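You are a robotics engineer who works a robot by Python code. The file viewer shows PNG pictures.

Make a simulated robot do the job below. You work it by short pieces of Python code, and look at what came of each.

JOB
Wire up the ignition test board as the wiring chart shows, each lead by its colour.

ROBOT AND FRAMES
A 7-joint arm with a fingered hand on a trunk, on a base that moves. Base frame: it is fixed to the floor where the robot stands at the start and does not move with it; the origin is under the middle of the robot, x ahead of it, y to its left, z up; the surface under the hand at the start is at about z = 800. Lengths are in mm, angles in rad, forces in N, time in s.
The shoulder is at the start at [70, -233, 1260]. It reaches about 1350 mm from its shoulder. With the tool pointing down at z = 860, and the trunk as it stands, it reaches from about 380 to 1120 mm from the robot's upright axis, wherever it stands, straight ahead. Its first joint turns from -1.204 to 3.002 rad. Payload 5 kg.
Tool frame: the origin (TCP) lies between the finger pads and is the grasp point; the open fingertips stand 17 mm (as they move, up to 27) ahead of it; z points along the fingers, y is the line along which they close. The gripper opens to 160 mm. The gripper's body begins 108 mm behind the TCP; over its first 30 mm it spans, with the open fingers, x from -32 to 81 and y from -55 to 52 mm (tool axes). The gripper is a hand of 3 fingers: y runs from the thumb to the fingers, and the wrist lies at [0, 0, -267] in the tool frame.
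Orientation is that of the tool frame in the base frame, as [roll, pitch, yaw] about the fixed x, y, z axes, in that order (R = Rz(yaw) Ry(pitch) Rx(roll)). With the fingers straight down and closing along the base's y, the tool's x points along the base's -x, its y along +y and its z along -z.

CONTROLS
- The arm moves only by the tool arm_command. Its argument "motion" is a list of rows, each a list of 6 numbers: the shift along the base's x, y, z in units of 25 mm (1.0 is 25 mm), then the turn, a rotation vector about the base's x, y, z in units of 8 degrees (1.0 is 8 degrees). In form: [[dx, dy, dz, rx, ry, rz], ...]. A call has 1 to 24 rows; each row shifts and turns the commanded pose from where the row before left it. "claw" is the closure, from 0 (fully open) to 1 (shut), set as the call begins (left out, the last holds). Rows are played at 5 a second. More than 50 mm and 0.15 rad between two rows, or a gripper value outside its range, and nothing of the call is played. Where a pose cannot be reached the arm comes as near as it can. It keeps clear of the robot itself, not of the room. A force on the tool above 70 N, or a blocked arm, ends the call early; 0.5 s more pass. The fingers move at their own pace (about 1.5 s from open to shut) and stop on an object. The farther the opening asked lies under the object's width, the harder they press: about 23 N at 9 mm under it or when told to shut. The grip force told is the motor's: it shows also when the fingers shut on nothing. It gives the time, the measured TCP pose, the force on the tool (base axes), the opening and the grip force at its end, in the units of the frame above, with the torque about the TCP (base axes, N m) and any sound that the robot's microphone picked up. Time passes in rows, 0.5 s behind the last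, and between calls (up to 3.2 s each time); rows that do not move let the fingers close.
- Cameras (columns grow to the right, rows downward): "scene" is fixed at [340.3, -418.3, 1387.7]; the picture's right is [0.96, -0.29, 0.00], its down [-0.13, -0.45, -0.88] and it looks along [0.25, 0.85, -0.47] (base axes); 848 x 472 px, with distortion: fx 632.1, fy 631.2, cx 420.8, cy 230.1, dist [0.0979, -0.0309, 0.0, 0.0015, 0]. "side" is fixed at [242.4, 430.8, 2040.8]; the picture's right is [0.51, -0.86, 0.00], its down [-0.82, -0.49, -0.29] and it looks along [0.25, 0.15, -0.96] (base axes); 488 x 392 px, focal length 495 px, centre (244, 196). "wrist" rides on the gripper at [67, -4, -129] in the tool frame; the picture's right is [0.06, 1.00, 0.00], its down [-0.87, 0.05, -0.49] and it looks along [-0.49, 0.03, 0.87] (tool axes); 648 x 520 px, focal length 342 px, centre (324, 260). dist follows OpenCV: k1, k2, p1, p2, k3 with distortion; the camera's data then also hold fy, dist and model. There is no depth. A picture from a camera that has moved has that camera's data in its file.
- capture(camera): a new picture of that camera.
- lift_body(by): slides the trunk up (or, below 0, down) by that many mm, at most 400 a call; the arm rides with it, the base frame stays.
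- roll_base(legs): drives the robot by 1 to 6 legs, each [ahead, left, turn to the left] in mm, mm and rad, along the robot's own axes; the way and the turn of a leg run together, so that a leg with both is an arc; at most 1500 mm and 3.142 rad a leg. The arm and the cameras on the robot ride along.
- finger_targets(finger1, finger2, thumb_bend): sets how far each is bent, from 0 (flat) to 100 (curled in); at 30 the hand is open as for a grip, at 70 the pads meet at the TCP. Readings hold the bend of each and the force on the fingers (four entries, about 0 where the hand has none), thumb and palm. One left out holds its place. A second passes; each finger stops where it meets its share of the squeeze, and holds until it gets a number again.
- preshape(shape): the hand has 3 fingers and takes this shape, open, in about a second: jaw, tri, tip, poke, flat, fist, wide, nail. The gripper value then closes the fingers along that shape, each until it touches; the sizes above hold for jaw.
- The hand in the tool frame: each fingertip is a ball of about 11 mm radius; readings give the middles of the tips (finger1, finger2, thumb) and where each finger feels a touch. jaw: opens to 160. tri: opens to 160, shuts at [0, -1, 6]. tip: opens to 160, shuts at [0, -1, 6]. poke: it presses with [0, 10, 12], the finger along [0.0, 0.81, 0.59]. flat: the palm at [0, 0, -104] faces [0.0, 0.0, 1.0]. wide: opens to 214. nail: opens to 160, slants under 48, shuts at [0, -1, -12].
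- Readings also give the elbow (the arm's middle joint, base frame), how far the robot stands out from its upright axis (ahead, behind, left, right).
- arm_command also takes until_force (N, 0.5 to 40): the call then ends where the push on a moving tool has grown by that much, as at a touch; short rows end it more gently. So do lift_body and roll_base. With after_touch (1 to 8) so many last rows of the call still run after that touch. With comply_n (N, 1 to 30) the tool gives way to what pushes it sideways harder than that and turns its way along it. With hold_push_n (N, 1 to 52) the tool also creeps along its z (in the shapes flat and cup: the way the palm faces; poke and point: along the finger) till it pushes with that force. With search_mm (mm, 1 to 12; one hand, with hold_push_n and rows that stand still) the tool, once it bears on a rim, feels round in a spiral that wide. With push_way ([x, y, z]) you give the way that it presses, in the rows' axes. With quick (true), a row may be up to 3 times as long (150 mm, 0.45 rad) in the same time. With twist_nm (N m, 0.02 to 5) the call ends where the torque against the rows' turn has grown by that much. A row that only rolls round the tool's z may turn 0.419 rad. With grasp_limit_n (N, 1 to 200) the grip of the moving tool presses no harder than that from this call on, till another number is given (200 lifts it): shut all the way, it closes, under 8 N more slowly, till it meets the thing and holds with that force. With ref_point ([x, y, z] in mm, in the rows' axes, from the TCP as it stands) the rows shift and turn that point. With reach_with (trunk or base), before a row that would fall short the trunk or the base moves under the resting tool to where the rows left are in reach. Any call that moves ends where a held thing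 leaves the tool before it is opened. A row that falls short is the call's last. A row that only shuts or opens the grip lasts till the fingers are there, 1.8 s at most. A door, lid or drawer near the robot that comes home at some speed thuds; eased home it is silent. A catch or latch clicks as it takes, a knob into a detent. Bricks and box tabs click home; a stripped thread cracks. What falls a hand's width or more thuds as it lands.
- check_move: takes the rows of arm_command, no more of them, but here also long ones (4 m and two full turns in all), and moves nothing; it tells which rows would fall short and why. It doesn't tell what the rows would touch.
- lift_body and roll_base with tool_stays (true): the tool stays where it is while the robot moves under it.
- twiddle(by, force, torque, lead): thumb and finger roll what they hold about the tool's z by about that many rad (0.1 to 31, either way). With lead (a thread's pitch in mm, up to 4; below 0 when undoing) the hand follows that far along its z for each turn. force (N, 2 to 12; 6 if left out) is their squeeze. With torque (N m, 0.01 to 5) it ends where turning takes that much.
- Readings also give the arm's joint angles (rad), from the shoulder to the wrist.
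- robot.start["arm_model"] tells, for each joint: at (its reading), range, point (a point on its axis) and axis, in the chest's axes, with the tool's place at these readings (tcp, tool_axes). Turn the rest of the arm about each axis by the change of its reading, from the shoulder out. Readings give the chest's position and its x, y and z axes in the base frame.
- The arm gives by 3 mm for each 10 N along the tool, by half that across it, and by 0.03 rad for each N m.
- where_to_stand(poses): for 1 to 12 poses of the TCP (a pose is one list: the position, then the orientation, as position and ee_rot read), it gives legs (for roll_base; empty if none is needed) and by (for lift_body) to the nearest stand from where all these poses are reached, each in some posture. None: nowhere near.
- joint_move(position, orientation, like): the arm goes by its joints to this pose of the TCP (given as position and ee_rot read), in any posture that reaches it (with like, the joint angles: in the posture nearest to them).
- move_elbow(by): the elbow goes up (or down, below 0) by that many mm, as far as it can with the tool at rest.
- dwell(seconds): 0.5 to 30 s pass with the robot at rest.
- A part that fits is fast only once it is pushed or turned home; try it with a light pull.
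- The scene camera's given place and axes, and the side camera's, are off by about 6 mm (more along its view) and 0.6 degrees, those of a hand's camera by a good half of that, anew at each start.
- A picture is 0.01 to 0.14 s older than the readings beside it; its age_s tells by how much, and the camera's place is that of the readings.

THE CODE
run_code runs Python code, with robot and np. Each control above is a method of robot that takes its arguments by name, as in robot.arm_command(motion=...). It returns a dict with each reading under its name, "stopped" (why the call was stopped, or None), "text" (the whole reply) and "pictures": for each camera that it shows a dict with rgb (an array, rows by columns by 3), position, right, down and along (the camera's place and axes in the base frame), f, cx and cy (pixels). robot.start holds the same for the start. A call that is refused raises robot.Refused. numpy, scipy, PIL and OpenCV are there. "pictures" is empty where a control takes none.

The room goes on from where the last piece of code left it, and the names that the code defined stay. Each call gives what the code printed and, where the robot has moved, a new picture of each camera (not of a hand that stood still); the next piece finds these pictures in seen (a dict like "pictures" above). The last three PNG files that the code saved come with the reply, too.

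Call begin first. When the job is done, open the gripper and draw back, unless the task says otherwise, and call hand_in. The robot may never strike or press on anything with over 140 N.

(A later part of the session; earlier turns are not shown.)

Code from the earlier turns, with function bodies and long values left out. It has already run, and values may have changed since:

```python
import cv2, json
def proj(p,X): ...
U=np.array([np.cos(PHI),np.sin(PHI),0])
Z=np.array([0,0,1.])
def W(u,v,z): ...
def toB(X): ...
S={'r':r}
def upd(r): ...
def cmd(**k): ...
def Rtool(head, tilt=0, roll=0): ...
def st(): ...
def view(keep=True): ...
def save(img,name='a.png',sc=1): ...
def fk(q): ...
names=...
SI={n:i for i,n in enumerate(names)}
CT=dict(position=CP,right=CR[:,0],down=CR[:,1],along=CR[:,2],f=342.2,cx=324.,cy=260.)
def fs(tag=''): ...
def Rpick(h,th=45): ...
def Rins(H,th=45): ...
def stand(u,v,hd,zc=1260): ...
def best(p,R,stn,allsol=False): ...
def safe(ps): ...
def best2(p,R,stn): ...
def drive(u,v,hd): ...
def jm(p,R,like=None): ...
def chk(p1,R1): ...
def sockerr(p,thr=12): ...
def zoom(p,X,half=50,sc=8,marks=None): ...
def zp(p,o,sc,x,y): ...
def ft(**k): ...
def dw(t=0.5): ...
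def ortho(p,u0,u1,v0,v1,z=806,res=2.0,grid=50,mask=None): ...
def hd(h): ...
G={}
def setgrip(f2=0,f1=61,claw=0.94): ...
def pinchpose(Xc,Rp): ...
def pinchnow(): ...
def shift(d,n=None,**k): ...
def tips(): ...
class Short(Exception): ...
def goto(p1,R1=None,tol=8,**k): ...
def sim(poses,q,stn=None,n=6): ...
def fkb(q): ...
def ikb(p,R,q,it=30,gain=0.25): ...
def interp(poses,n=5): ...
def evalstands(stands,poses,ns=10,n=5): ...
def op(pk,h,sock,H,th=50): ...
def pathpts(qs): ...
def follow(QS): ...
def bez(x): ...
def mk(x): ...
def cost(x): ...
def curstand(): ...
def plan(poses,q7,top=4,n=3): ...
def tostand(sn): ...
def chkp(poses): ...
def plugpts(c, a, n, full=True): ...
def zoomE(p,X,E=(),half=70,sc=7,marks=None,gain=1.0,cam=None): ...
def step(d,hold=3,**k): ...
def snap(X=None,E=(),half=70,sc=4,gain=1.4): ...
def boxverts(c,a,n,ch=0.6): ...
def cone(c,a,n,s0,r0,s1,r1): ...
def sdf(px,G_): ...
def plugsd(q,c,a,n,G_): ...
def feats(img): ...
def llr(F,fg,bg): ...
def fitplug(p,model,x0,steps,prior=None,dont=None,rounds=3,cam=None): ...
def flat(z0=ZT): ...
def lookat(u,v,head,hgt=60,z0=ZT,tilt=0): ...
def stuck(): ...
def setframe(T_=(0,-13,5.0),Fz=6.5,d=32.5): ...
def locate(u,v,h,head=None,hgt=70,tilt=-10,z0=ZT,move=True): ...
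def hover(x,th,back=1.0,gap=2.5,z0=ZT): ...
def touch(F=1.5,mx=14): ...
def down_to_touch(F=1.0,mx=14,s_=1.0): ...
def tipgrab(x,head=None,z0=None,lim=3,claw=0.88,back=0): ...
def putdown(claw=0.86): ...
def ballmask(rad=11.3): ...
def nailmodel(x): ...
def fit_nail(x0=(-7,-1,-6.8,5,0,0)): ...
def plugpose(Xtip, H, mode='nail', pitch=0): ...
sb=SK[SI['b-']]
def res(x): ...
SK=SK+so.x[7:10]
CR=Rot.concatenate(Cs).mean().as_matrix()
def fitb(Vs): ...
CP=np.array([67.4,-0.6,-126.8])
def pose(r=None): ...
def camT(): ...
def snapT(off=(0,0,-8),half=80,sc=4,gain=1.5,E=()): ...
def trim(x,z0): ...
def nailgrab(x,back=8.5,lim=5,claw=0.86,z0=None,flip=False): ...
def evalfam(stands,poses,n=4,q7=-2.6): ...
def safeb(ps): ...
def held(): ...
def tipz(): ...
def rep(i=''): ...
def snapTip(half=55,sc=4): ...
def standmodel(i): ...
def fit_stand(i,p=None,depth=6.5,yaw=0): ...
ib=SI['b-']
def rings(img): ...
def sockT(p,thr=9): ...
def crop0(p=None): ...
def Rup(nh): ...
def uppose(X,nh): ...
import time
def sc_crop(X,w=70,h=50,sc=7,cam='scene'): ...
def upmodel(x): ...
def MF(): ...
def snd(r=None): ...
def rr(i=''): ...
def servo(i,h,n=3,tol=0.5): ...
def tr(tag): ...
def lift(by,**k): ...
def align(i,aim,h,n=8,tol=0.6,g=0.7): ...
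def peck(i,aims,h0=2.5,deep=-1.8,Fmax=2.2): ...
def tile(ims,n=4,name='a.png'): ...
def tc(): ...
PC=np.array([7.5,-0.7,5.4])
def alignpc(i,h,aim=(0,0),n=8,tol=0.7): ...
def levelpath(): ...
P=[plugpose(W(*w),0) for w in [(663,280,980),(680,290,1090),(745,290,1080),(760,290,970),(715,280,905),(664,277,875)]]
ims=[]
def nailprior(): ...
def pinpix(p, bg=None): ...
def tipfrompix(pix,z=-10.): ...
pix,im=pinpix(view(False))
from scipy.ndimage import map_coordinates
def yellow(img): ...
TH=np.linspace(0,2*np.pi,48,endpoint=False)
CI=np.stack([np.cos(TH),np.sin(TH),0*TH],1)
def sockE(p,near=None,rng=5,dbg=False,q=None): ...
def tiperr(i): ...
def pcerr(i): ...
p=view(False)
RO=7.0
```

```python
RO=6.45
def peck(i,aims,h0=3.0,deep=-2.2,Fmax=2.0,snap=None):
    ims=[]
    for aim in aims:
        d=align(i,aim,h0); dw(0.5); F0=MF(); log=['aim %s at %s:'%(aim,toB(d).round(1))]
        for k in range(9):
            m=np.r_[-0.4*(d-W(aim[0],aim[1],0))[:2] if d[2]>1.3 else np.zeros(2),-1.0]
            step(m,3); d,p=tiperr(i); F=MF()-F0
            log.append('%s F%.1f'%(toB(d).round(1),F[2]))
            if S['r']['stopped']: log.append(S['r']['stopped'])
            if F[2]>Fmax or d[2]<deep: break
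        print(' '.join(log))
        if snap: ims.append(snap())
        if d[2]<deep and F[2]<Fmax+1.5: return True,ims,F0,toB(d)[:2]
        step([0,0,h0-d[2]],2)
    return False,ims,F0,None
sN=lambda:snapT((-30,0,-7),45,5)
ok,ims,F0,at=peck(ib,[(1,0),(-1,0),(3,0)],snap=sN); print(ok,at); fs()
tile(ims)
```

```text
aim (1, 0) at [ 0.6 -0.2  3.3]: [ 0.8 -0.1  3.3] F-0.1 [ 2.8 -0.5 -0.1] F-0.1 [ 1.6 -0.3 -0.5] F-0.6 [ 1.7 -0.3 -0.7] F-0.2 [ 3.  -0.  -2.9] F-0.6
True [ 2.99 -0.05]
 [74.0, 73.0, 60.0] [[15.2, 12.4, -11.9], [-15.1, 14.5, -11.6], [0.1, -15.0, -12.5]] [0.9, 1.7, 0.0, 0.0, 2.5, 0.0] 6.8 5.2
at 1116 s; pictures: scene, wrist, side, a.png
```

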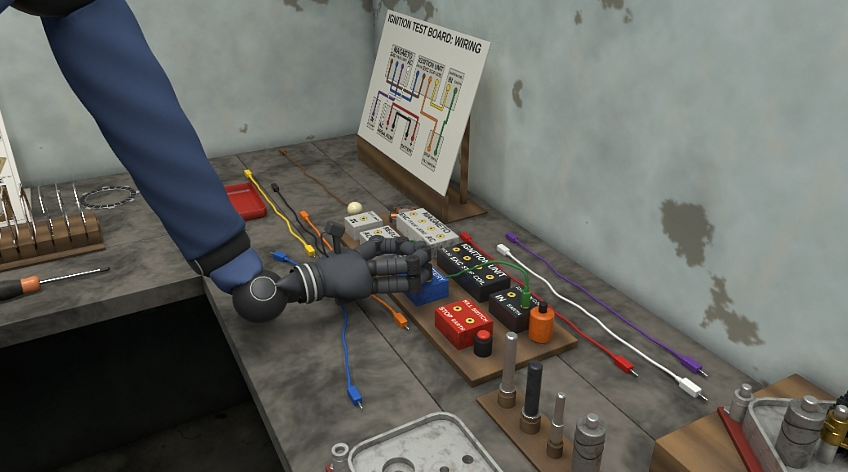

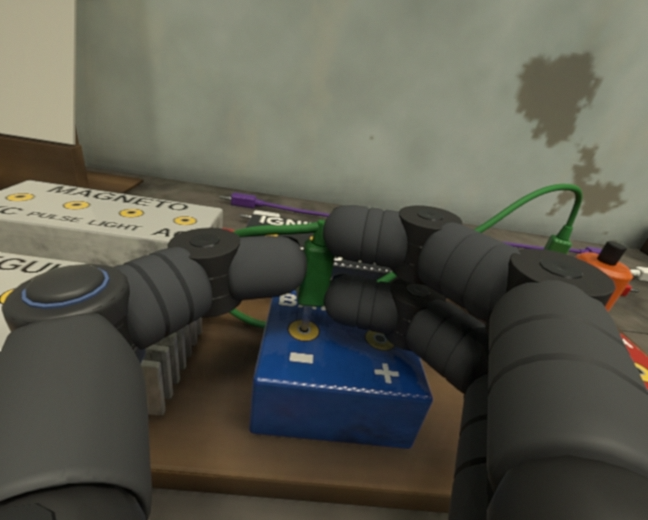

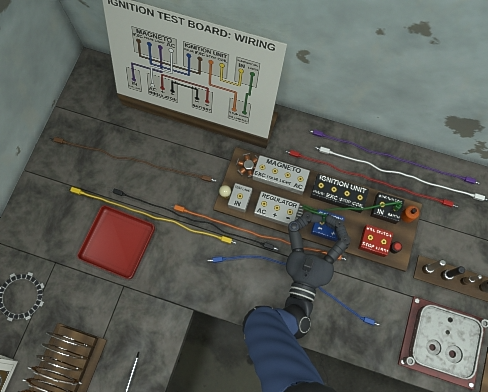

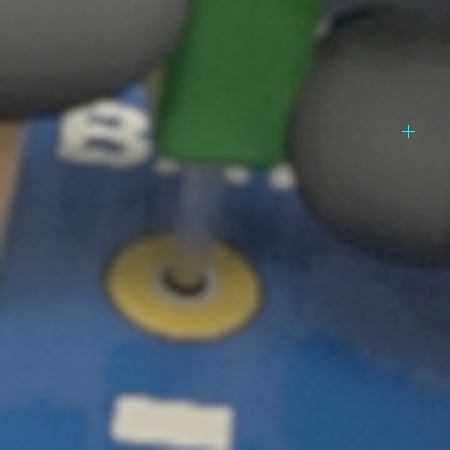

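```python
ims=[]
for k in range(9):
    d,p=tiperr(ib); m=np.r_[-0.4*(d-W(2.3,0,0))[:2],-1.0]
    step(m,3); d,p=tiperr(ib); F=MF()-F0
    print(k,toB(d),F,S['r']['finger forces'],S['r'].get('touch'),S['r']['stopped'] or '',snd())
    ims.append(sN())
    if F[2]>3 or S['r']['stopped'] or d[2]<-9: break
tile(ims)
```

```text
0 [ 1.46  0.39 -3.54] [ 0.13  0.04 -0.44] [1.0, 1.7, 0.0, 0.0, 2.5, 0.0] [[13.4, 4.0, -5.8], [-13.5, 6.1, -13.2], [-3.0, -4.9, -9.8]]  []
1 [ 2.13 -0.25 -4.54] [ 0.54 -0.23 -0.14] [1.2, 1.6, 0.1, 0.0, 2.9, 0.0] [[12.8, 4.8, -6.6], [-13.9, 5.3, -12.8], [-2.1, -6.3, -10.1]]  []
2 [ 4.98 -0.31 -6.84] [-0.08 -0.08  1.07] [1.3, 1.6, 0.1, 0.0, 2.9, 0.0] [[12.7, 4.8, -4.6], [-14.2, 4.8, -13.1], [-2.6, -5.9, -10.8]]  []
3 [ 4.44 -0.47 -7.14] [0.15 0.12 1.64] [1.6, 1.6, 0.1, 0.0, 3.0, 0.0] [[13.3, 5.2, -4.7], [-13.9, 5.8, -12.9], [-3.2, -6.2, -8.7]]  []
4 [ 0.15  0.52 -6.44] [ 0.99 -0.76  3.03] [2.4, 2.2, 0.0, 0.1, 2.6, 0.0] [[12.8, 4.7, -6.6], [-14.3, 6.0, -13.3], [-2.6, -4.9, -11.0]]  []
at 1121 s; pictures: scene, wrist, side, a.png
```

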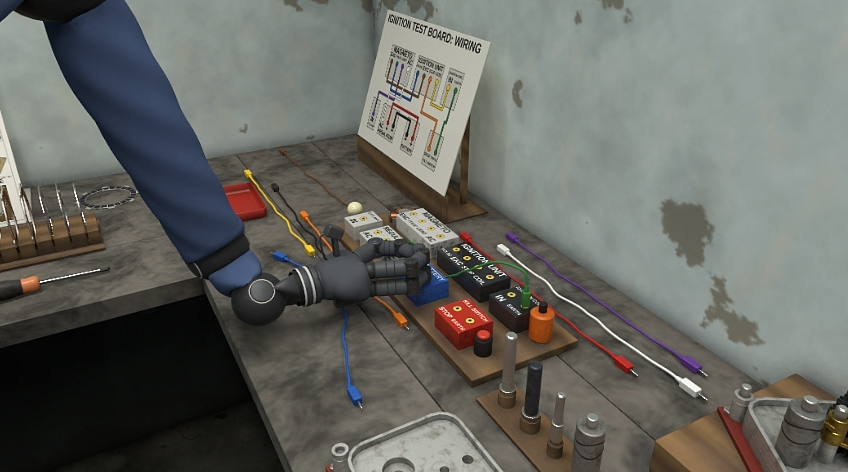

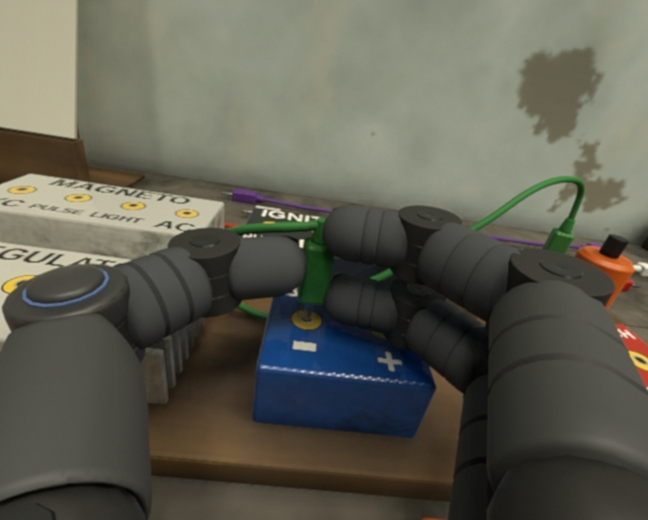

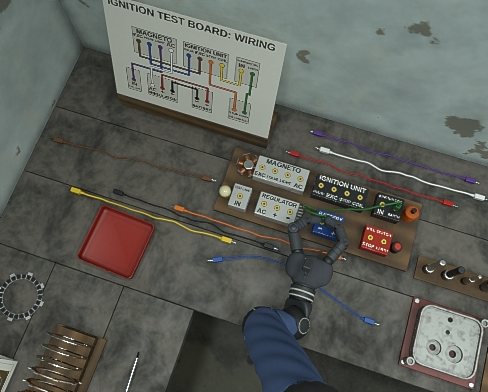

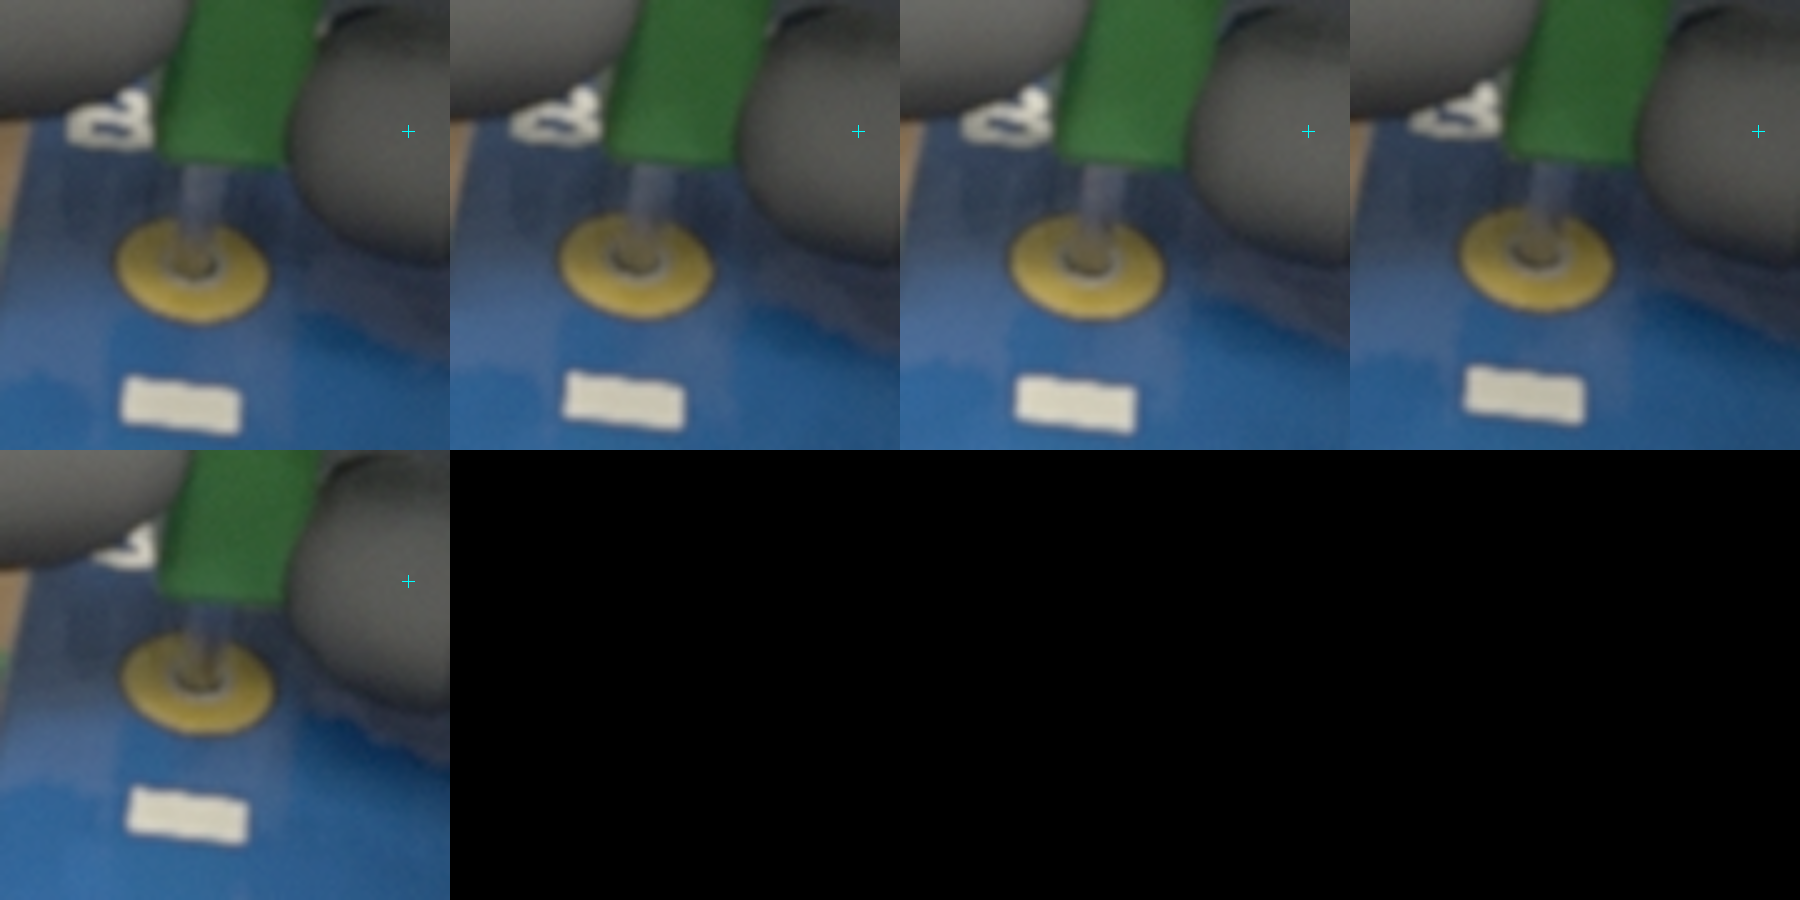

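```python
ims=[]
cmd(motion=[[0]*6]*5,claw=1.0,grasp_limit_n=10); fs(); ims.append(sN())
for k in range(8):
    step([0,0,-1.0],3); d,p=tiperr(ib); F=MF()-F0
    print(k,toB(d),F,S['r']['finger forces'],S['r'].get('touch'),S['r']['stopped'] or '',snd())
    ims.append(sN())
    if F[2]>6.5 or S['r']['stopped'] or d[2]<-12: break
tile(ims)
```

```text
[74.0, 73.0, 60.0] [[15.2, 12.4, -11.9], [-15.1, 14.5, -11.6], [0.1, -15.0, -12.5]] [5.4, 4.4, 0.0, 0.0, 7.6, 0.0] 5.1 10.4
0 [ 0.    0.67 -6.95] [1.19 0.14 4.26] [5.3, 4.4, 0.0, 0.1, 7.6, 0.1] [[12.1, 5.4, -5.8], [-13.4, 5.6, -13.0], [-2.9, -6.1, -8.4]]  []
1 [ 0.84  0.35 -7.44] [0.81 0.4  4.55] [5.7, 4.2, 0.0, 0.0, 8.1, 0.1] [[12.0, 4.5, -5.7], [-13.9, 4.7, -12.3], [-2.3, -5.6, -8.1]]  []
2 [ 1.11  0.19 -7.74] [0.01 0.84 7.45] [6.1, 4.0, 0.0, 0.0, 8.9, 0.0] [[13.1, 5.4, -5.7], [-13.4, 4.9, -12.6], [-4.1, -6.3, -7.6]]  []
at 1125 s; pictures: scene, wrist, side, a.png
```

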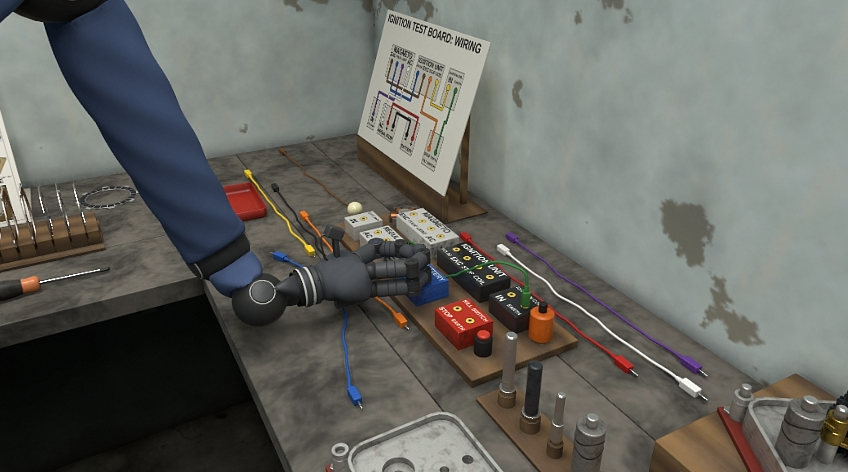

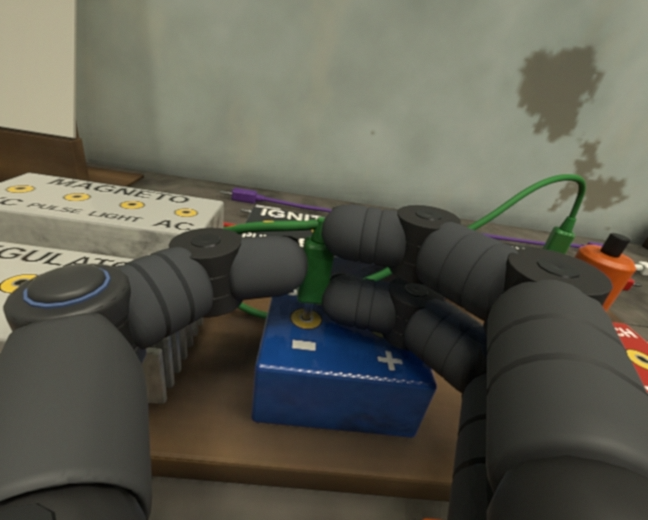

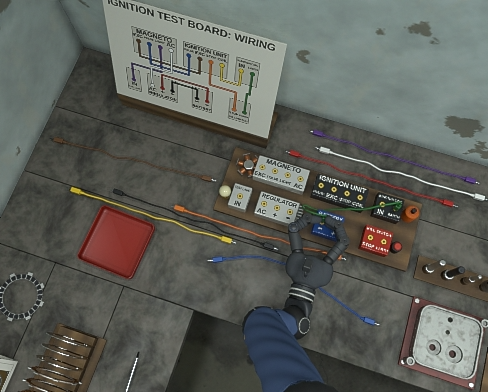

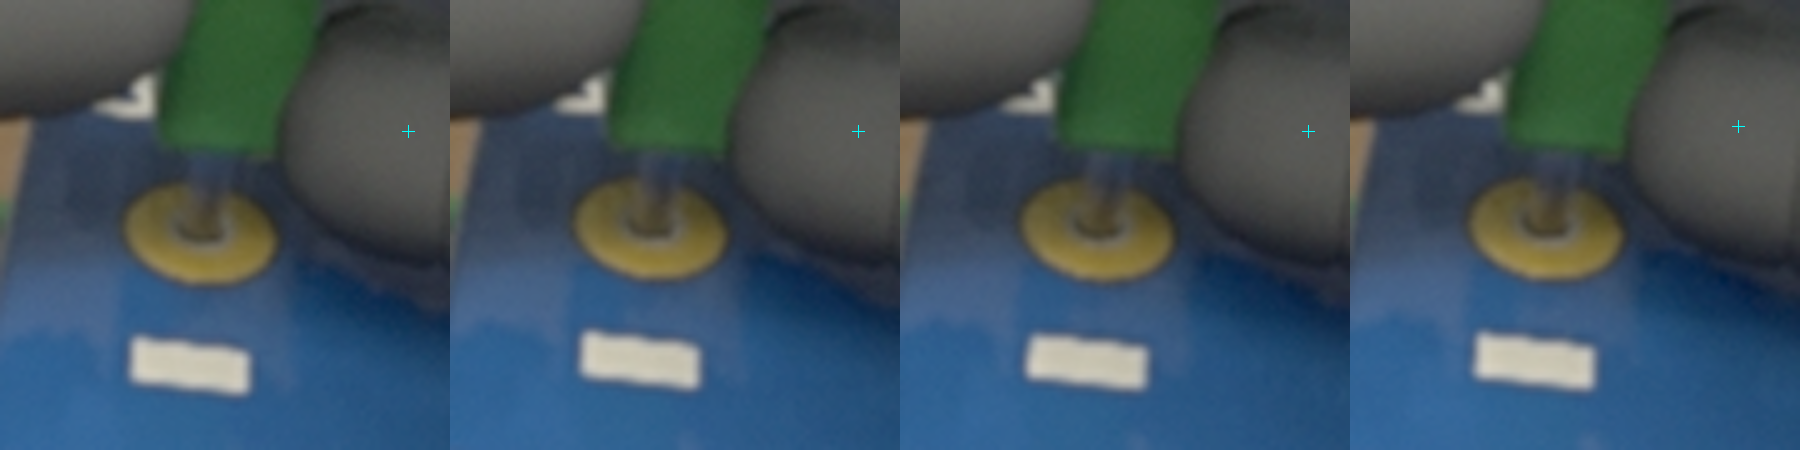

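```python
ims=[]
for m in (-U*1.5+Z*0.7,-U*1.5,-Z*1.0,-Z*1.0,-Z*1.0,-Z*1.0):
    step(m,3); d,p=tiperr(ib); F=MF()-F0
    print(toB(d),F,S['r']['finger forces'],S['r'].get('touch'),S['r']['stopped'] or '',snd())
    ims.append(sN())
    if F[2]>7.5 and m[2]<0: break
tile(ims)
```

```text
[ 0.06  0.49 -8.85] [ 1.04 -0.17  5.16] [6.0, 4.4, 0.1, 0.0, 7.8, 0.1] [[11.9, 4.8, -6.3], [-13.9, 4.7, -13.1], [-3.1, -6.0, -9.5]]  []
[-2.34  0.93 -8.06] [ 2.89 -0.65  2.32] [6.0, 4.5, 0.1, 0.0, 7.0, 0.0] [[10.8, 3.3, -6.3], [-14.8, 6.3, -12.3], [-2.3, -5.7, -9.0]]  []
[ -1.97   0.75 -10.36] [2.33 0.27 2.39] [6.0, 4.1, 0.1, 0.0, 7.7, 0.0] [[11.8, 4.0, -6.0], [-14.2, 5.9, -11.2], [-3.1, -5.6, -8.1]]  []
[ -1.98   0.81 -10.36] [2.26 0.1  2.82] [6.0, 4.1, 0.0, 0.1, 7.9, 0.0] [[11.8, 4.2, -5.5], [-13.5, 4.5, -11.6], [-3.6, -5.6, -7.9]]  []
[ -3.18   0.97 -10.96] [ 1.88 -0.05  4.89] [6.5, 4.2, 0.0, 0.0, 8.0, 0.0] [[12.0, 3.8, -7.1], [-15.0, 5.2, -11.1], [-2.9, -6.7, -8.5]]  []
[ -3.3    0.89 -11.36] [1.79 0.26 5.14] [7.1, 4.4, 0.1, 0.0, 8.6, 0.1] [[10.4, 4.3, -6.4], [-15.4, 6.2, -11.2], [-2.9, -5.6, -8.1]]  []
at 1130 s; pictures: scene, wrist, side, a.png
```

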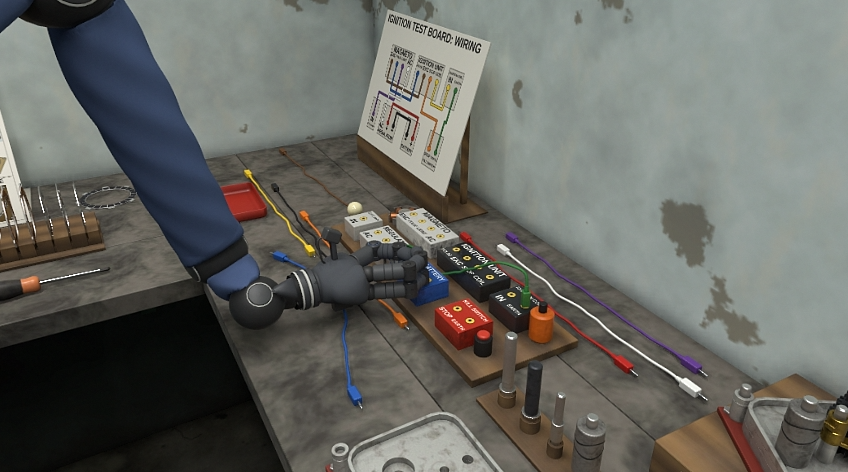

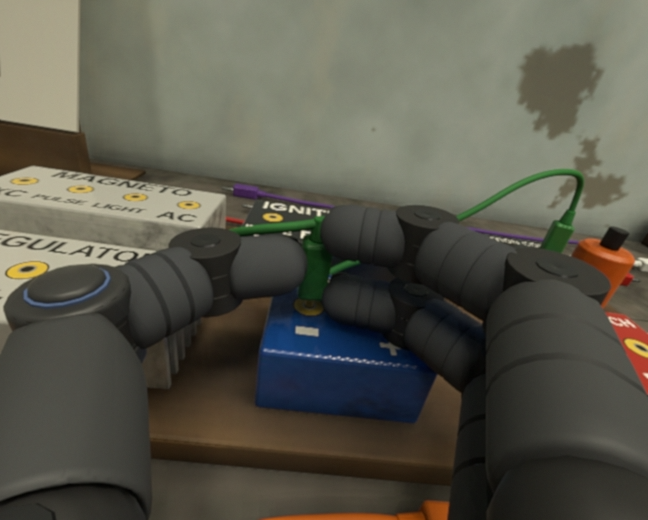

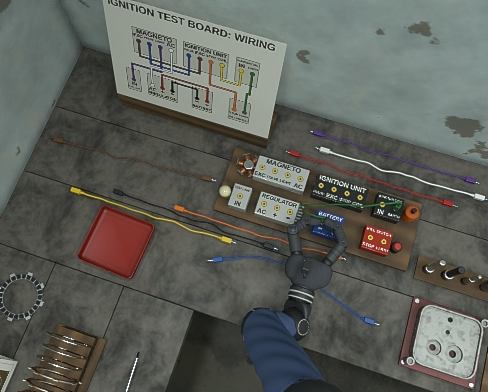

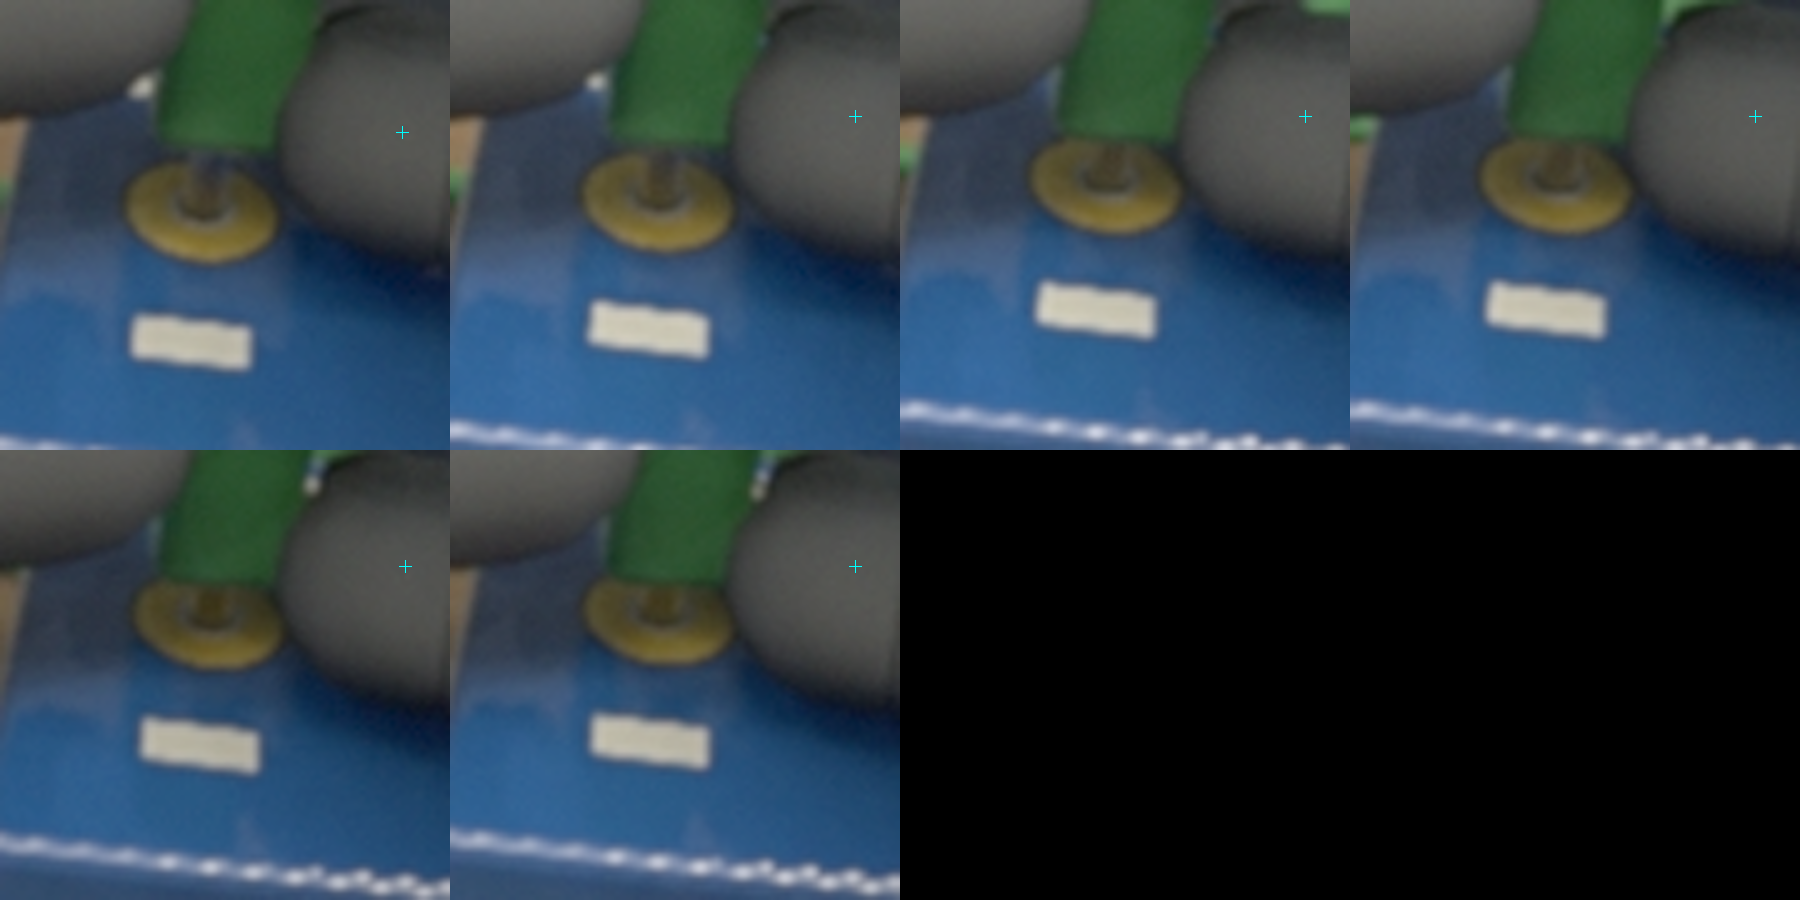

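```python
def unstage():
    step(U*1.0+Z*1.5,2)
    cmd(motion=[[0]*6]*6,claw=0.84); fs()
    step(-U*12+Z*2,0); shift(-U*45+Z*10,n=3); shift(-U*10+Z*60,n=3)
unstage()
im0=sc_crop(sb+Z*15,60,50,7)
goto(W(610,277,975),Rtool(0,45),step=30); goto(W(650,270,965),Rtool(-20,0),step=30)
upd(robot.preshape(shape='tip')); cmd(motion=[[0]*6]*4,claw=0.55)
goto(sb+Z*80-hd(-20)*8,Rtool(-20,0))
x,im=fit_stand(ib,depth=6,yaw=0); tile([im,im0]); st()
```

```text
[69.0, 69.0, 55.0] [[15.2, 24.0, -11.0], [-15.2, 24.3, -12.8], [-0.2, -25.0, -12.9]] [0.0, 0.0, 0.0, 0.0, 0.1, 0.0] 26.1 0.1
[-1.08 -0.01  6.22  0.22  3.3  -1.43] 0.98 0.0
[-0.99 -0.2   6.61 -2.66  3.05 -1.29] 0.98 0.0
[-1.08  0.03  6.19  0.09  3.25 -1.49] 0.98 0.0
tcpB [652.71 278.77 930.8 ] zB [-0.0, -0.0, -1.0] xB [0.94, -0.34, 0.0] F [1.0, 1.5, 0.5] w 71.4 g 0.0 q [0.164, 2.21, -1.438, 1.194, -0.496, 0.969, -1.381] elb [ 206.09  144.41 1436.2 ] None
at 1145 s; pictures: scene, wrist, side, a.png
```

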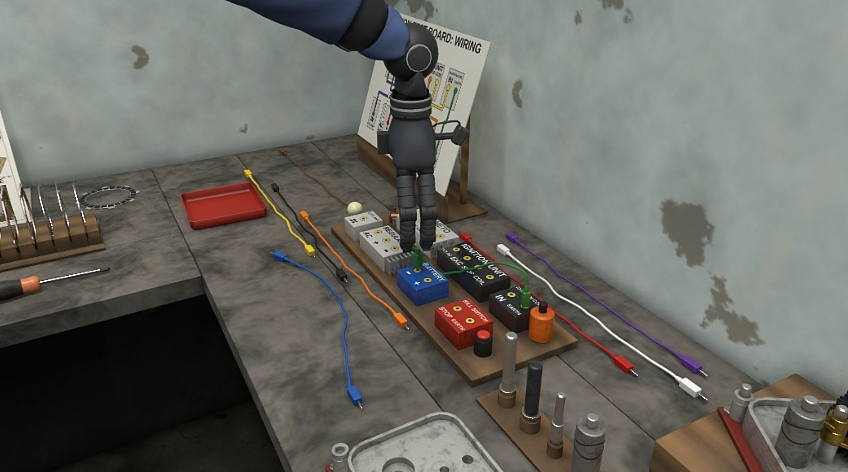

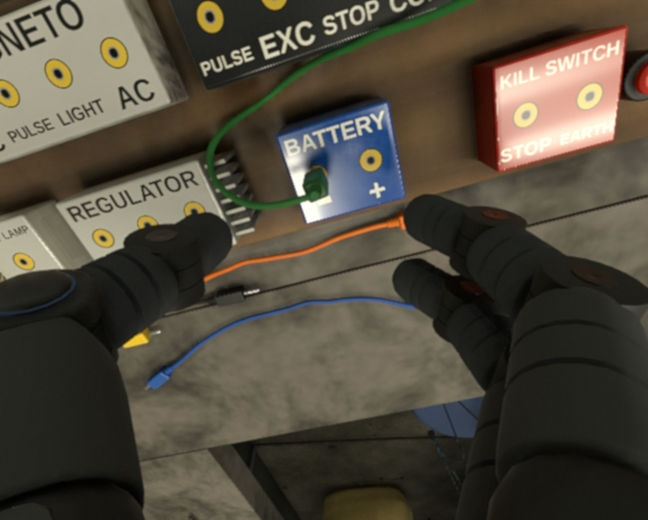

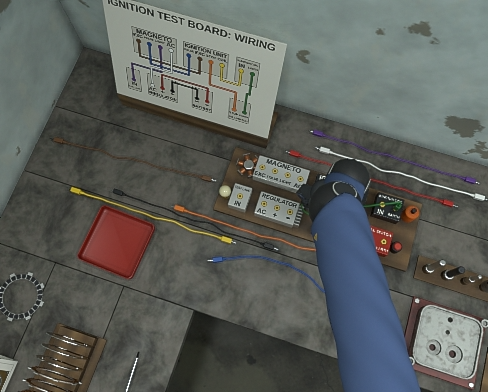

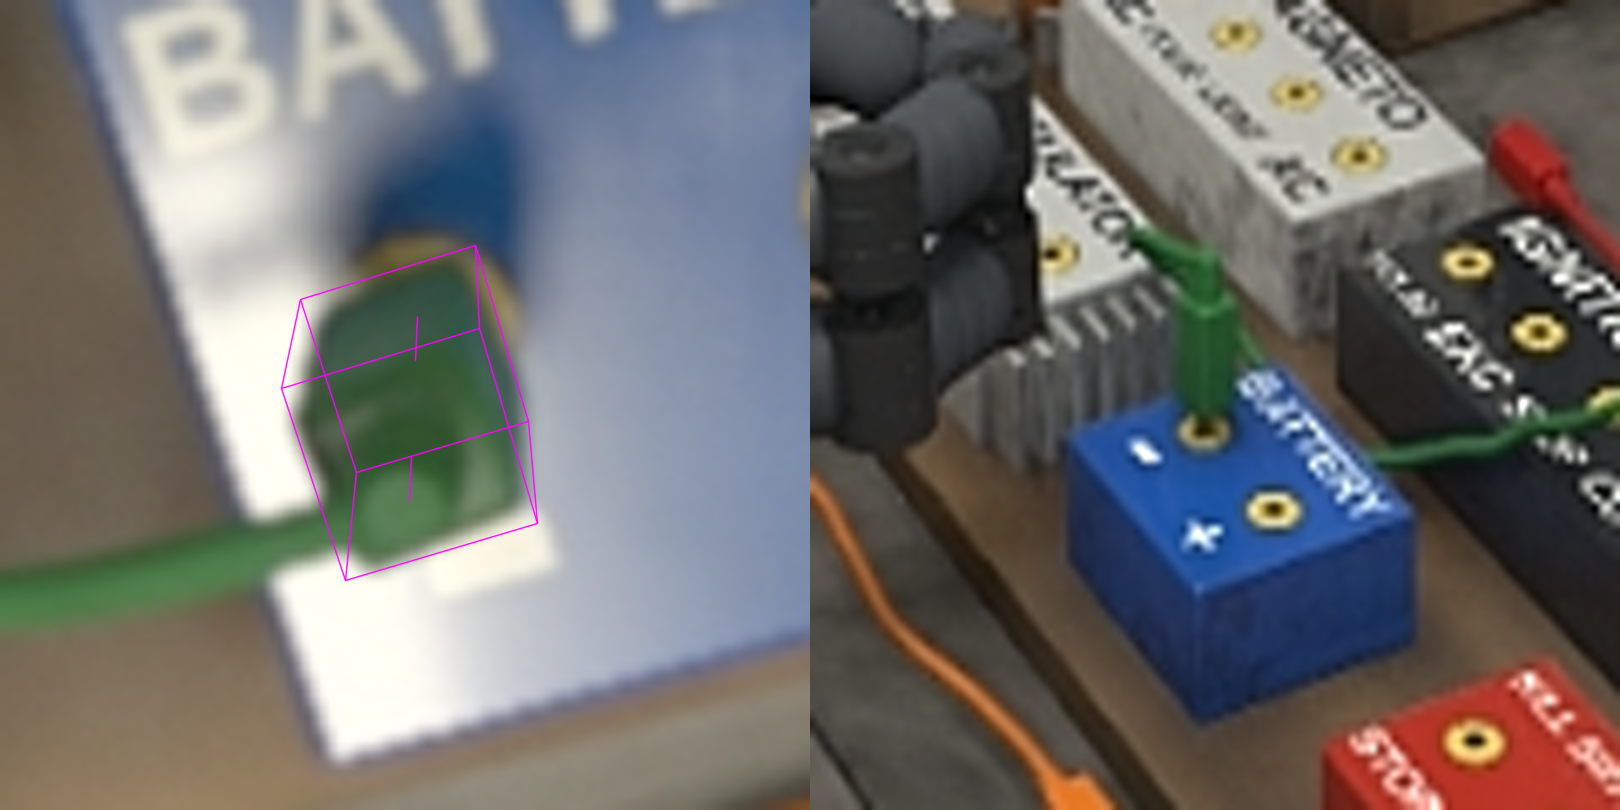

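```python
PC=np.array([7.6,-1.3,5.7])
sU=lambda:snapT((7,0,10),50,5)
def regrip_pos(H,h=25.7,i=ib):
    R1=Rtool(H,0)
    goto(SK[i]+Z*85-R1@PC,R1); cmd(motion=[[0]*6]*4,claw=0.80)
    goto(SK[i]+Z*55-R1@PC,R1,step=15); alignpc(i,55,n=2,tol=1.2); ims=[sU()]
    step([0,0,h-55+10],0); step([0,0,-10],1); d=alignpc(i,h,aim=(0.4,0),tol=0.7); print('pinch at',toB(d),MF()); ims.append(sU())
    return ims
ims=regrip_pos(60); st()
cmd(motion=[[0]*6]*10,claw=1.0,grasp_limit_n=12); fs(); print(MF(),S['r'].get('touch')); ims.append(sU())
dw(1); fs(); print(MF(),S['r'].get('touch')); ims.append(sU()); tile(ims)
```

```text
pinch at [ 0.99  0.15 26.51] [ 0.17 -0.14  0.5 ]
tcpB [660.84 270.96 879.6 ] zB [-0.0, 0.0, -1.0] xB [0.5, 0.87, -0.0] F [0.2, -0.1, 0.5] w 31.8 g 0.0 q [-0.035, 2.171, -1.593, 1.208, 0.096, 0.956, -2.381] elb [ 212.03  199.82 1417.8 ] None
 [69.0, 73.0, 68.0] [[15.3, 12.4, 7.1], [-15.2, 2.6, 3.1], [0.4, -13.9, 4.1]] [6.7, 0.0, 0.1, 0.0, 8.7, 0.1] 2.6 12.0
[-1.05  0.44 -0.02] [[10.3, 4.2, 6.1], None, [4.8, -5.7, 4.7]]
 [69.0, 73.0, 68.0] [[15.4, 10.6, 6.9], [-15.2, 2.6, 3.1], [0.4, -13.9, 4.1]] [6.9, 0.0, 0.0, 0.0, 8.8, 0.0] 2.6 12.3
[-1.99  0.57 -0.16] [[10.1, 4.7, 5.8], None, [5.6, -5.6, 5.2]]
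at 1157 s; pictures: scene, wrist, side, a.png
```

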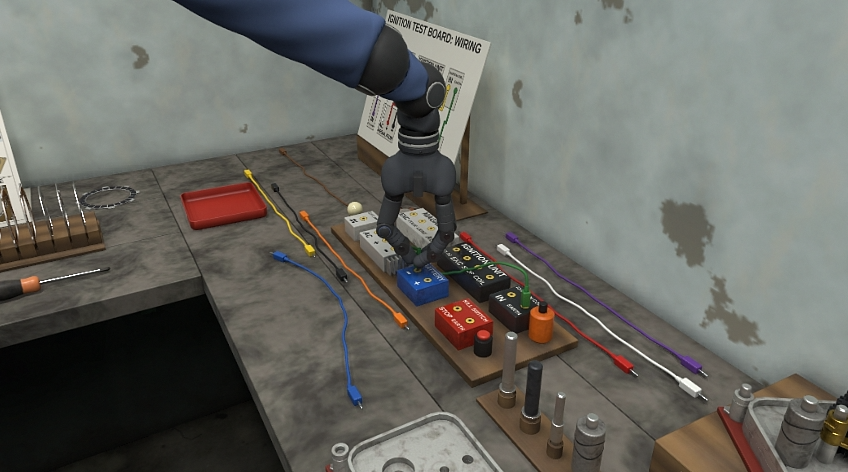

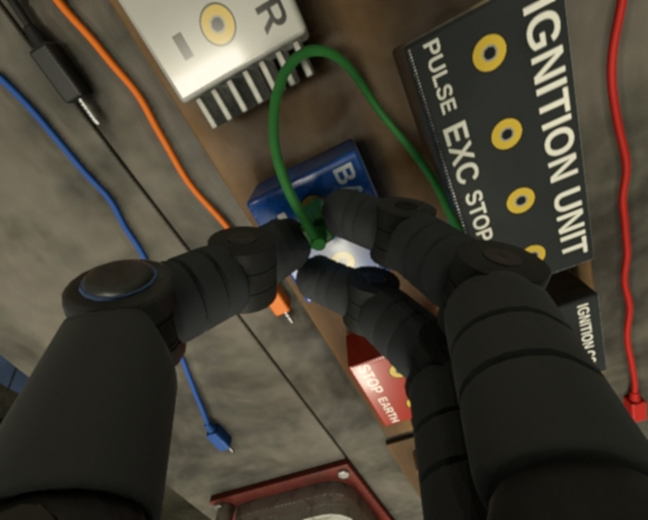

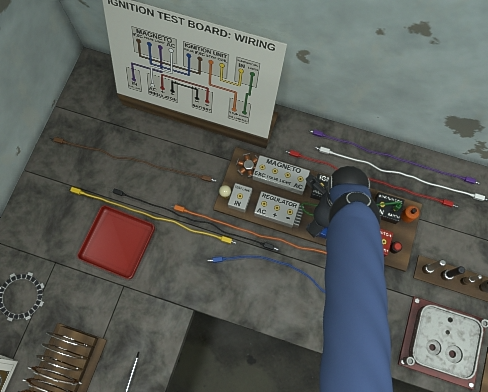

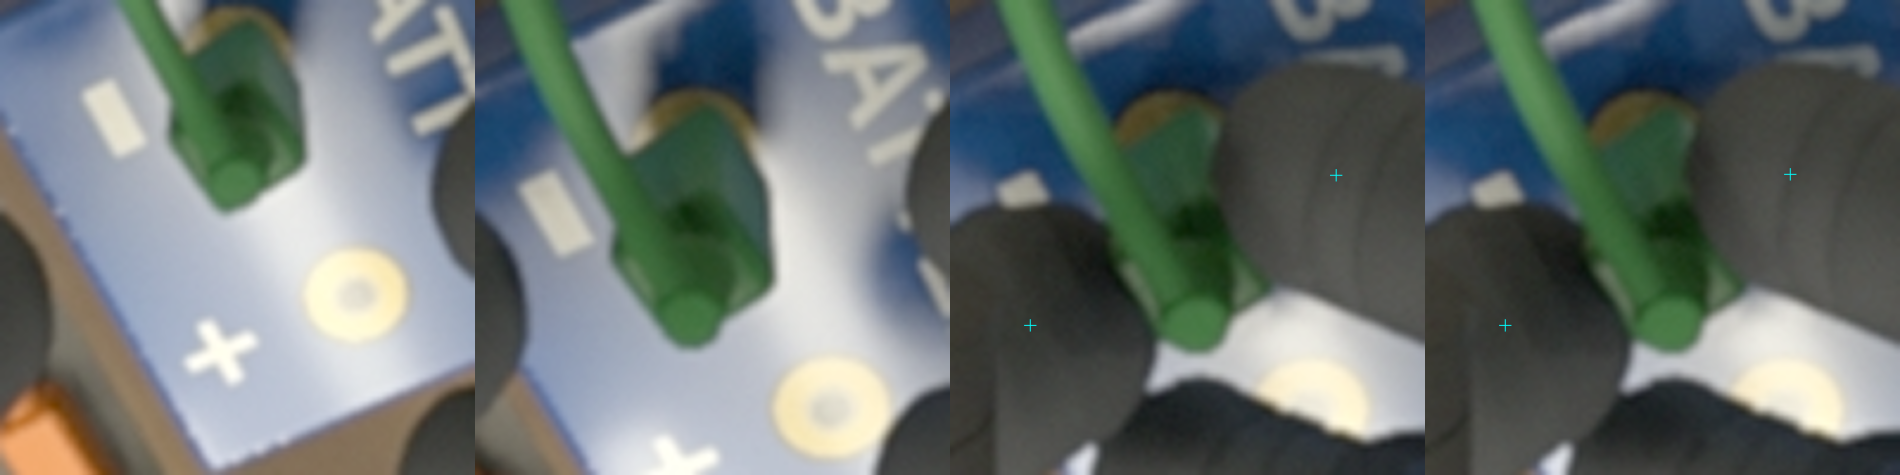

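```python
def nullside(n=5,tol=0.7):
    for k in range(n):
        dw(0.6); F=np.array(S['r']['mean force']); F[2]=0
        if np.linalg.norm(F)<tol: break
        step(F*0.6,2)
    print('side',k,MF())
def pullout(i=ib,depth=6.3):
    nullside()
    d=pcerr(i); tp,tR=pose(); G['tip']=PC-tR.T@(d+Z*depth); G['a']=tR.T@-Z; print('tip',G['tip'])
    p0=view(False); ims=[sU()]
    for k in range(10):
        step([0,0,1.5],2); d=pcerr(i); print(k,toB(d),MF(),S['r']['finger forces'],S['r']['stopped'] or '',snd())
        if d[2]>G['tip'][2]-PC[2]+3 or MF()[2]<-12: break
    ims.append(sU()); p1=view(False)
    return p0,p1,ims
pa,pb,ims=pullout(); fs(); print(tc()); tile(ims)
```

```text
side 1 [ 0.57 -0.11 -0.11]
tip [ 6.92 -0.27 37.6 ]
0 [-1.33  0.76 27.21] [ 0.79  0.27 -2.89] [8.5, 0.0, 0.1, 0.0, 8.2, 0.1]  []
1 [-1.46  1.09 28.91] [ 0.7  -0.39 -2.6 ] [8.9, 0.1, 0.0, 0.1, 8.3, 0.0]  []
2 [-1.39  1.39 31.82] [ 0.36 -0.11 -0.5 ] [9.2, 0.0, 0.0, 0.0, 8.7, 0.0]  []
3 [-1.14  1.64 32.21] [ 0.2  -0.13 -0.27] [8.9, 0.0, 0.0, 0.0, 9.0, 0.1]  []
4 [-0.41  1.68 33.81] [-0.19  0.31 -0.02] [8.9, 0.0, 0.1, 0.1, 9.1, 0.0]  []
5 [-0.76  1.96 34.41] [-0.06 -0.05 -0.36] [8.8, 0.0, 0.0, 0.0, 9.1, 0.0]  []
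6 [ 0.11  1.26 36.81] [-0.18  0.13  0.15] [8.9, 0.0, 0.0, 0.1, 9.1, 0.0]  []
 [70.0, 73.0, 69.0] [[15.0, 11.7, 6.1], [-15.2, 2.6, 3.1], [0.6, -14.4, 4.9]] [8.9, 0.0, 0.0, 0.1, 9.1, 0.0] 1.2 12.1
[ 7.35 -0.4   5.7 ]
at 1164 s; pictures: scene, wrist, side, a.png
```

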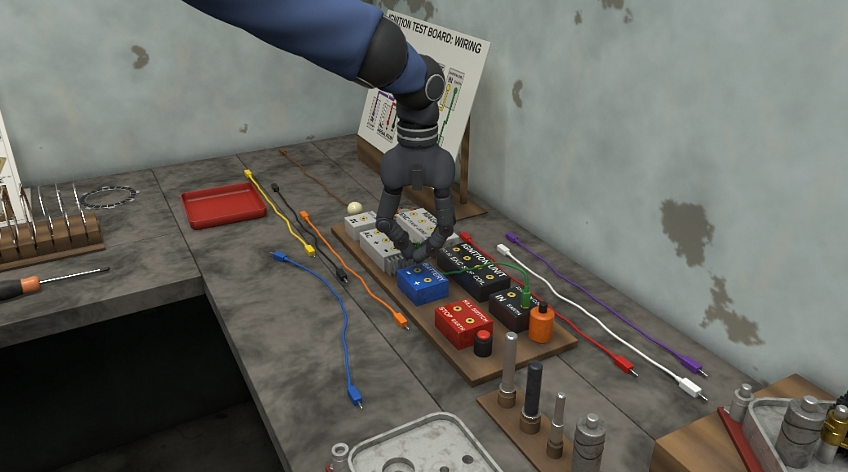

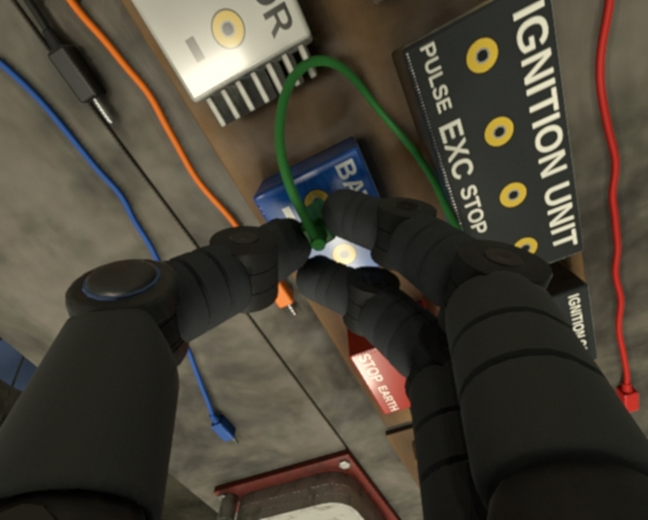

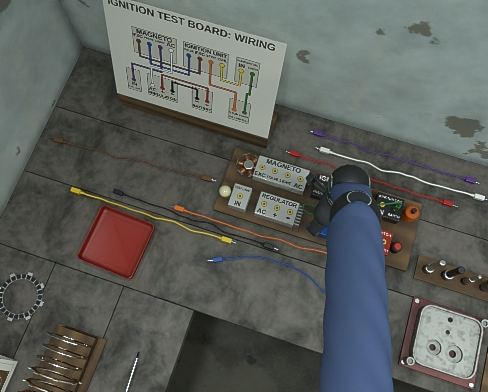

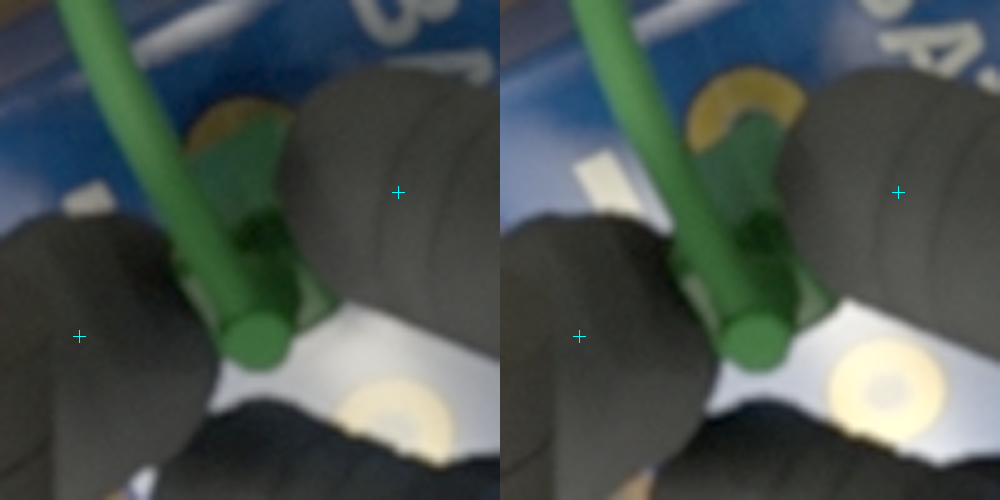

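```python
def heldU(): r=S['r']; return r['finger forces'][0]>1.5 and r['finger forces'][4]>1.5
def carry(wps,mode='up',step=25,ast=0.1,snap=True,c=(700,200,950)):
    P=[plugpose(W(*w[:3]),w[3],mode) for w in wps]; ims=[]
    assert chkp(P)
    for p_,R_ in P:
        goto(p_,R_,step=step,ast=ast); assert (heldU() if mode=='up' else held()),'lost'
        if snap: ims.append(sc_crop(W(*c),150,120,2))
    return ims
it=SI['kE']
ims=carry([(665,275,900,60),(680,260,1000,30),(700,200,1080,-10),(715,60,1100,-60),(715,-20,1060,-90),(715,-20,965,-90),(690,50,925,-90),(661,119,885,-90)],c=(700,80,930))
tile(ims,4); save(np.hstack([sU(),cv2.resize(sc_crop(SK[it]+Z*30,60,60,4),(500,500))]),'b.png'); rr(); st()
```

```text
tip [662.13 118.3  884.18] F [ 0.71 -0.05  0.4 ] ff 8.8 0.1 9.3 w 1.1 bend [69.0, 73.0, 69.0] pc [8.25 0.2  5.4 ] None []
tcpB [661.79 125.11 921.8 ] zB [0.0, 0.0, -1.0] xB [0.0, -1.0, -0.0] F [0.7, 0.1, 0.4] w 1.1 g 11.8 q [0.67, 2.224, -1.553, 1.11, -1.068, 0.77, -0.723] elb [ 231.67   -3.53 1380.8 ] None
at 1178 s; pictures: scene, wrist, side, a.png, b.png
```

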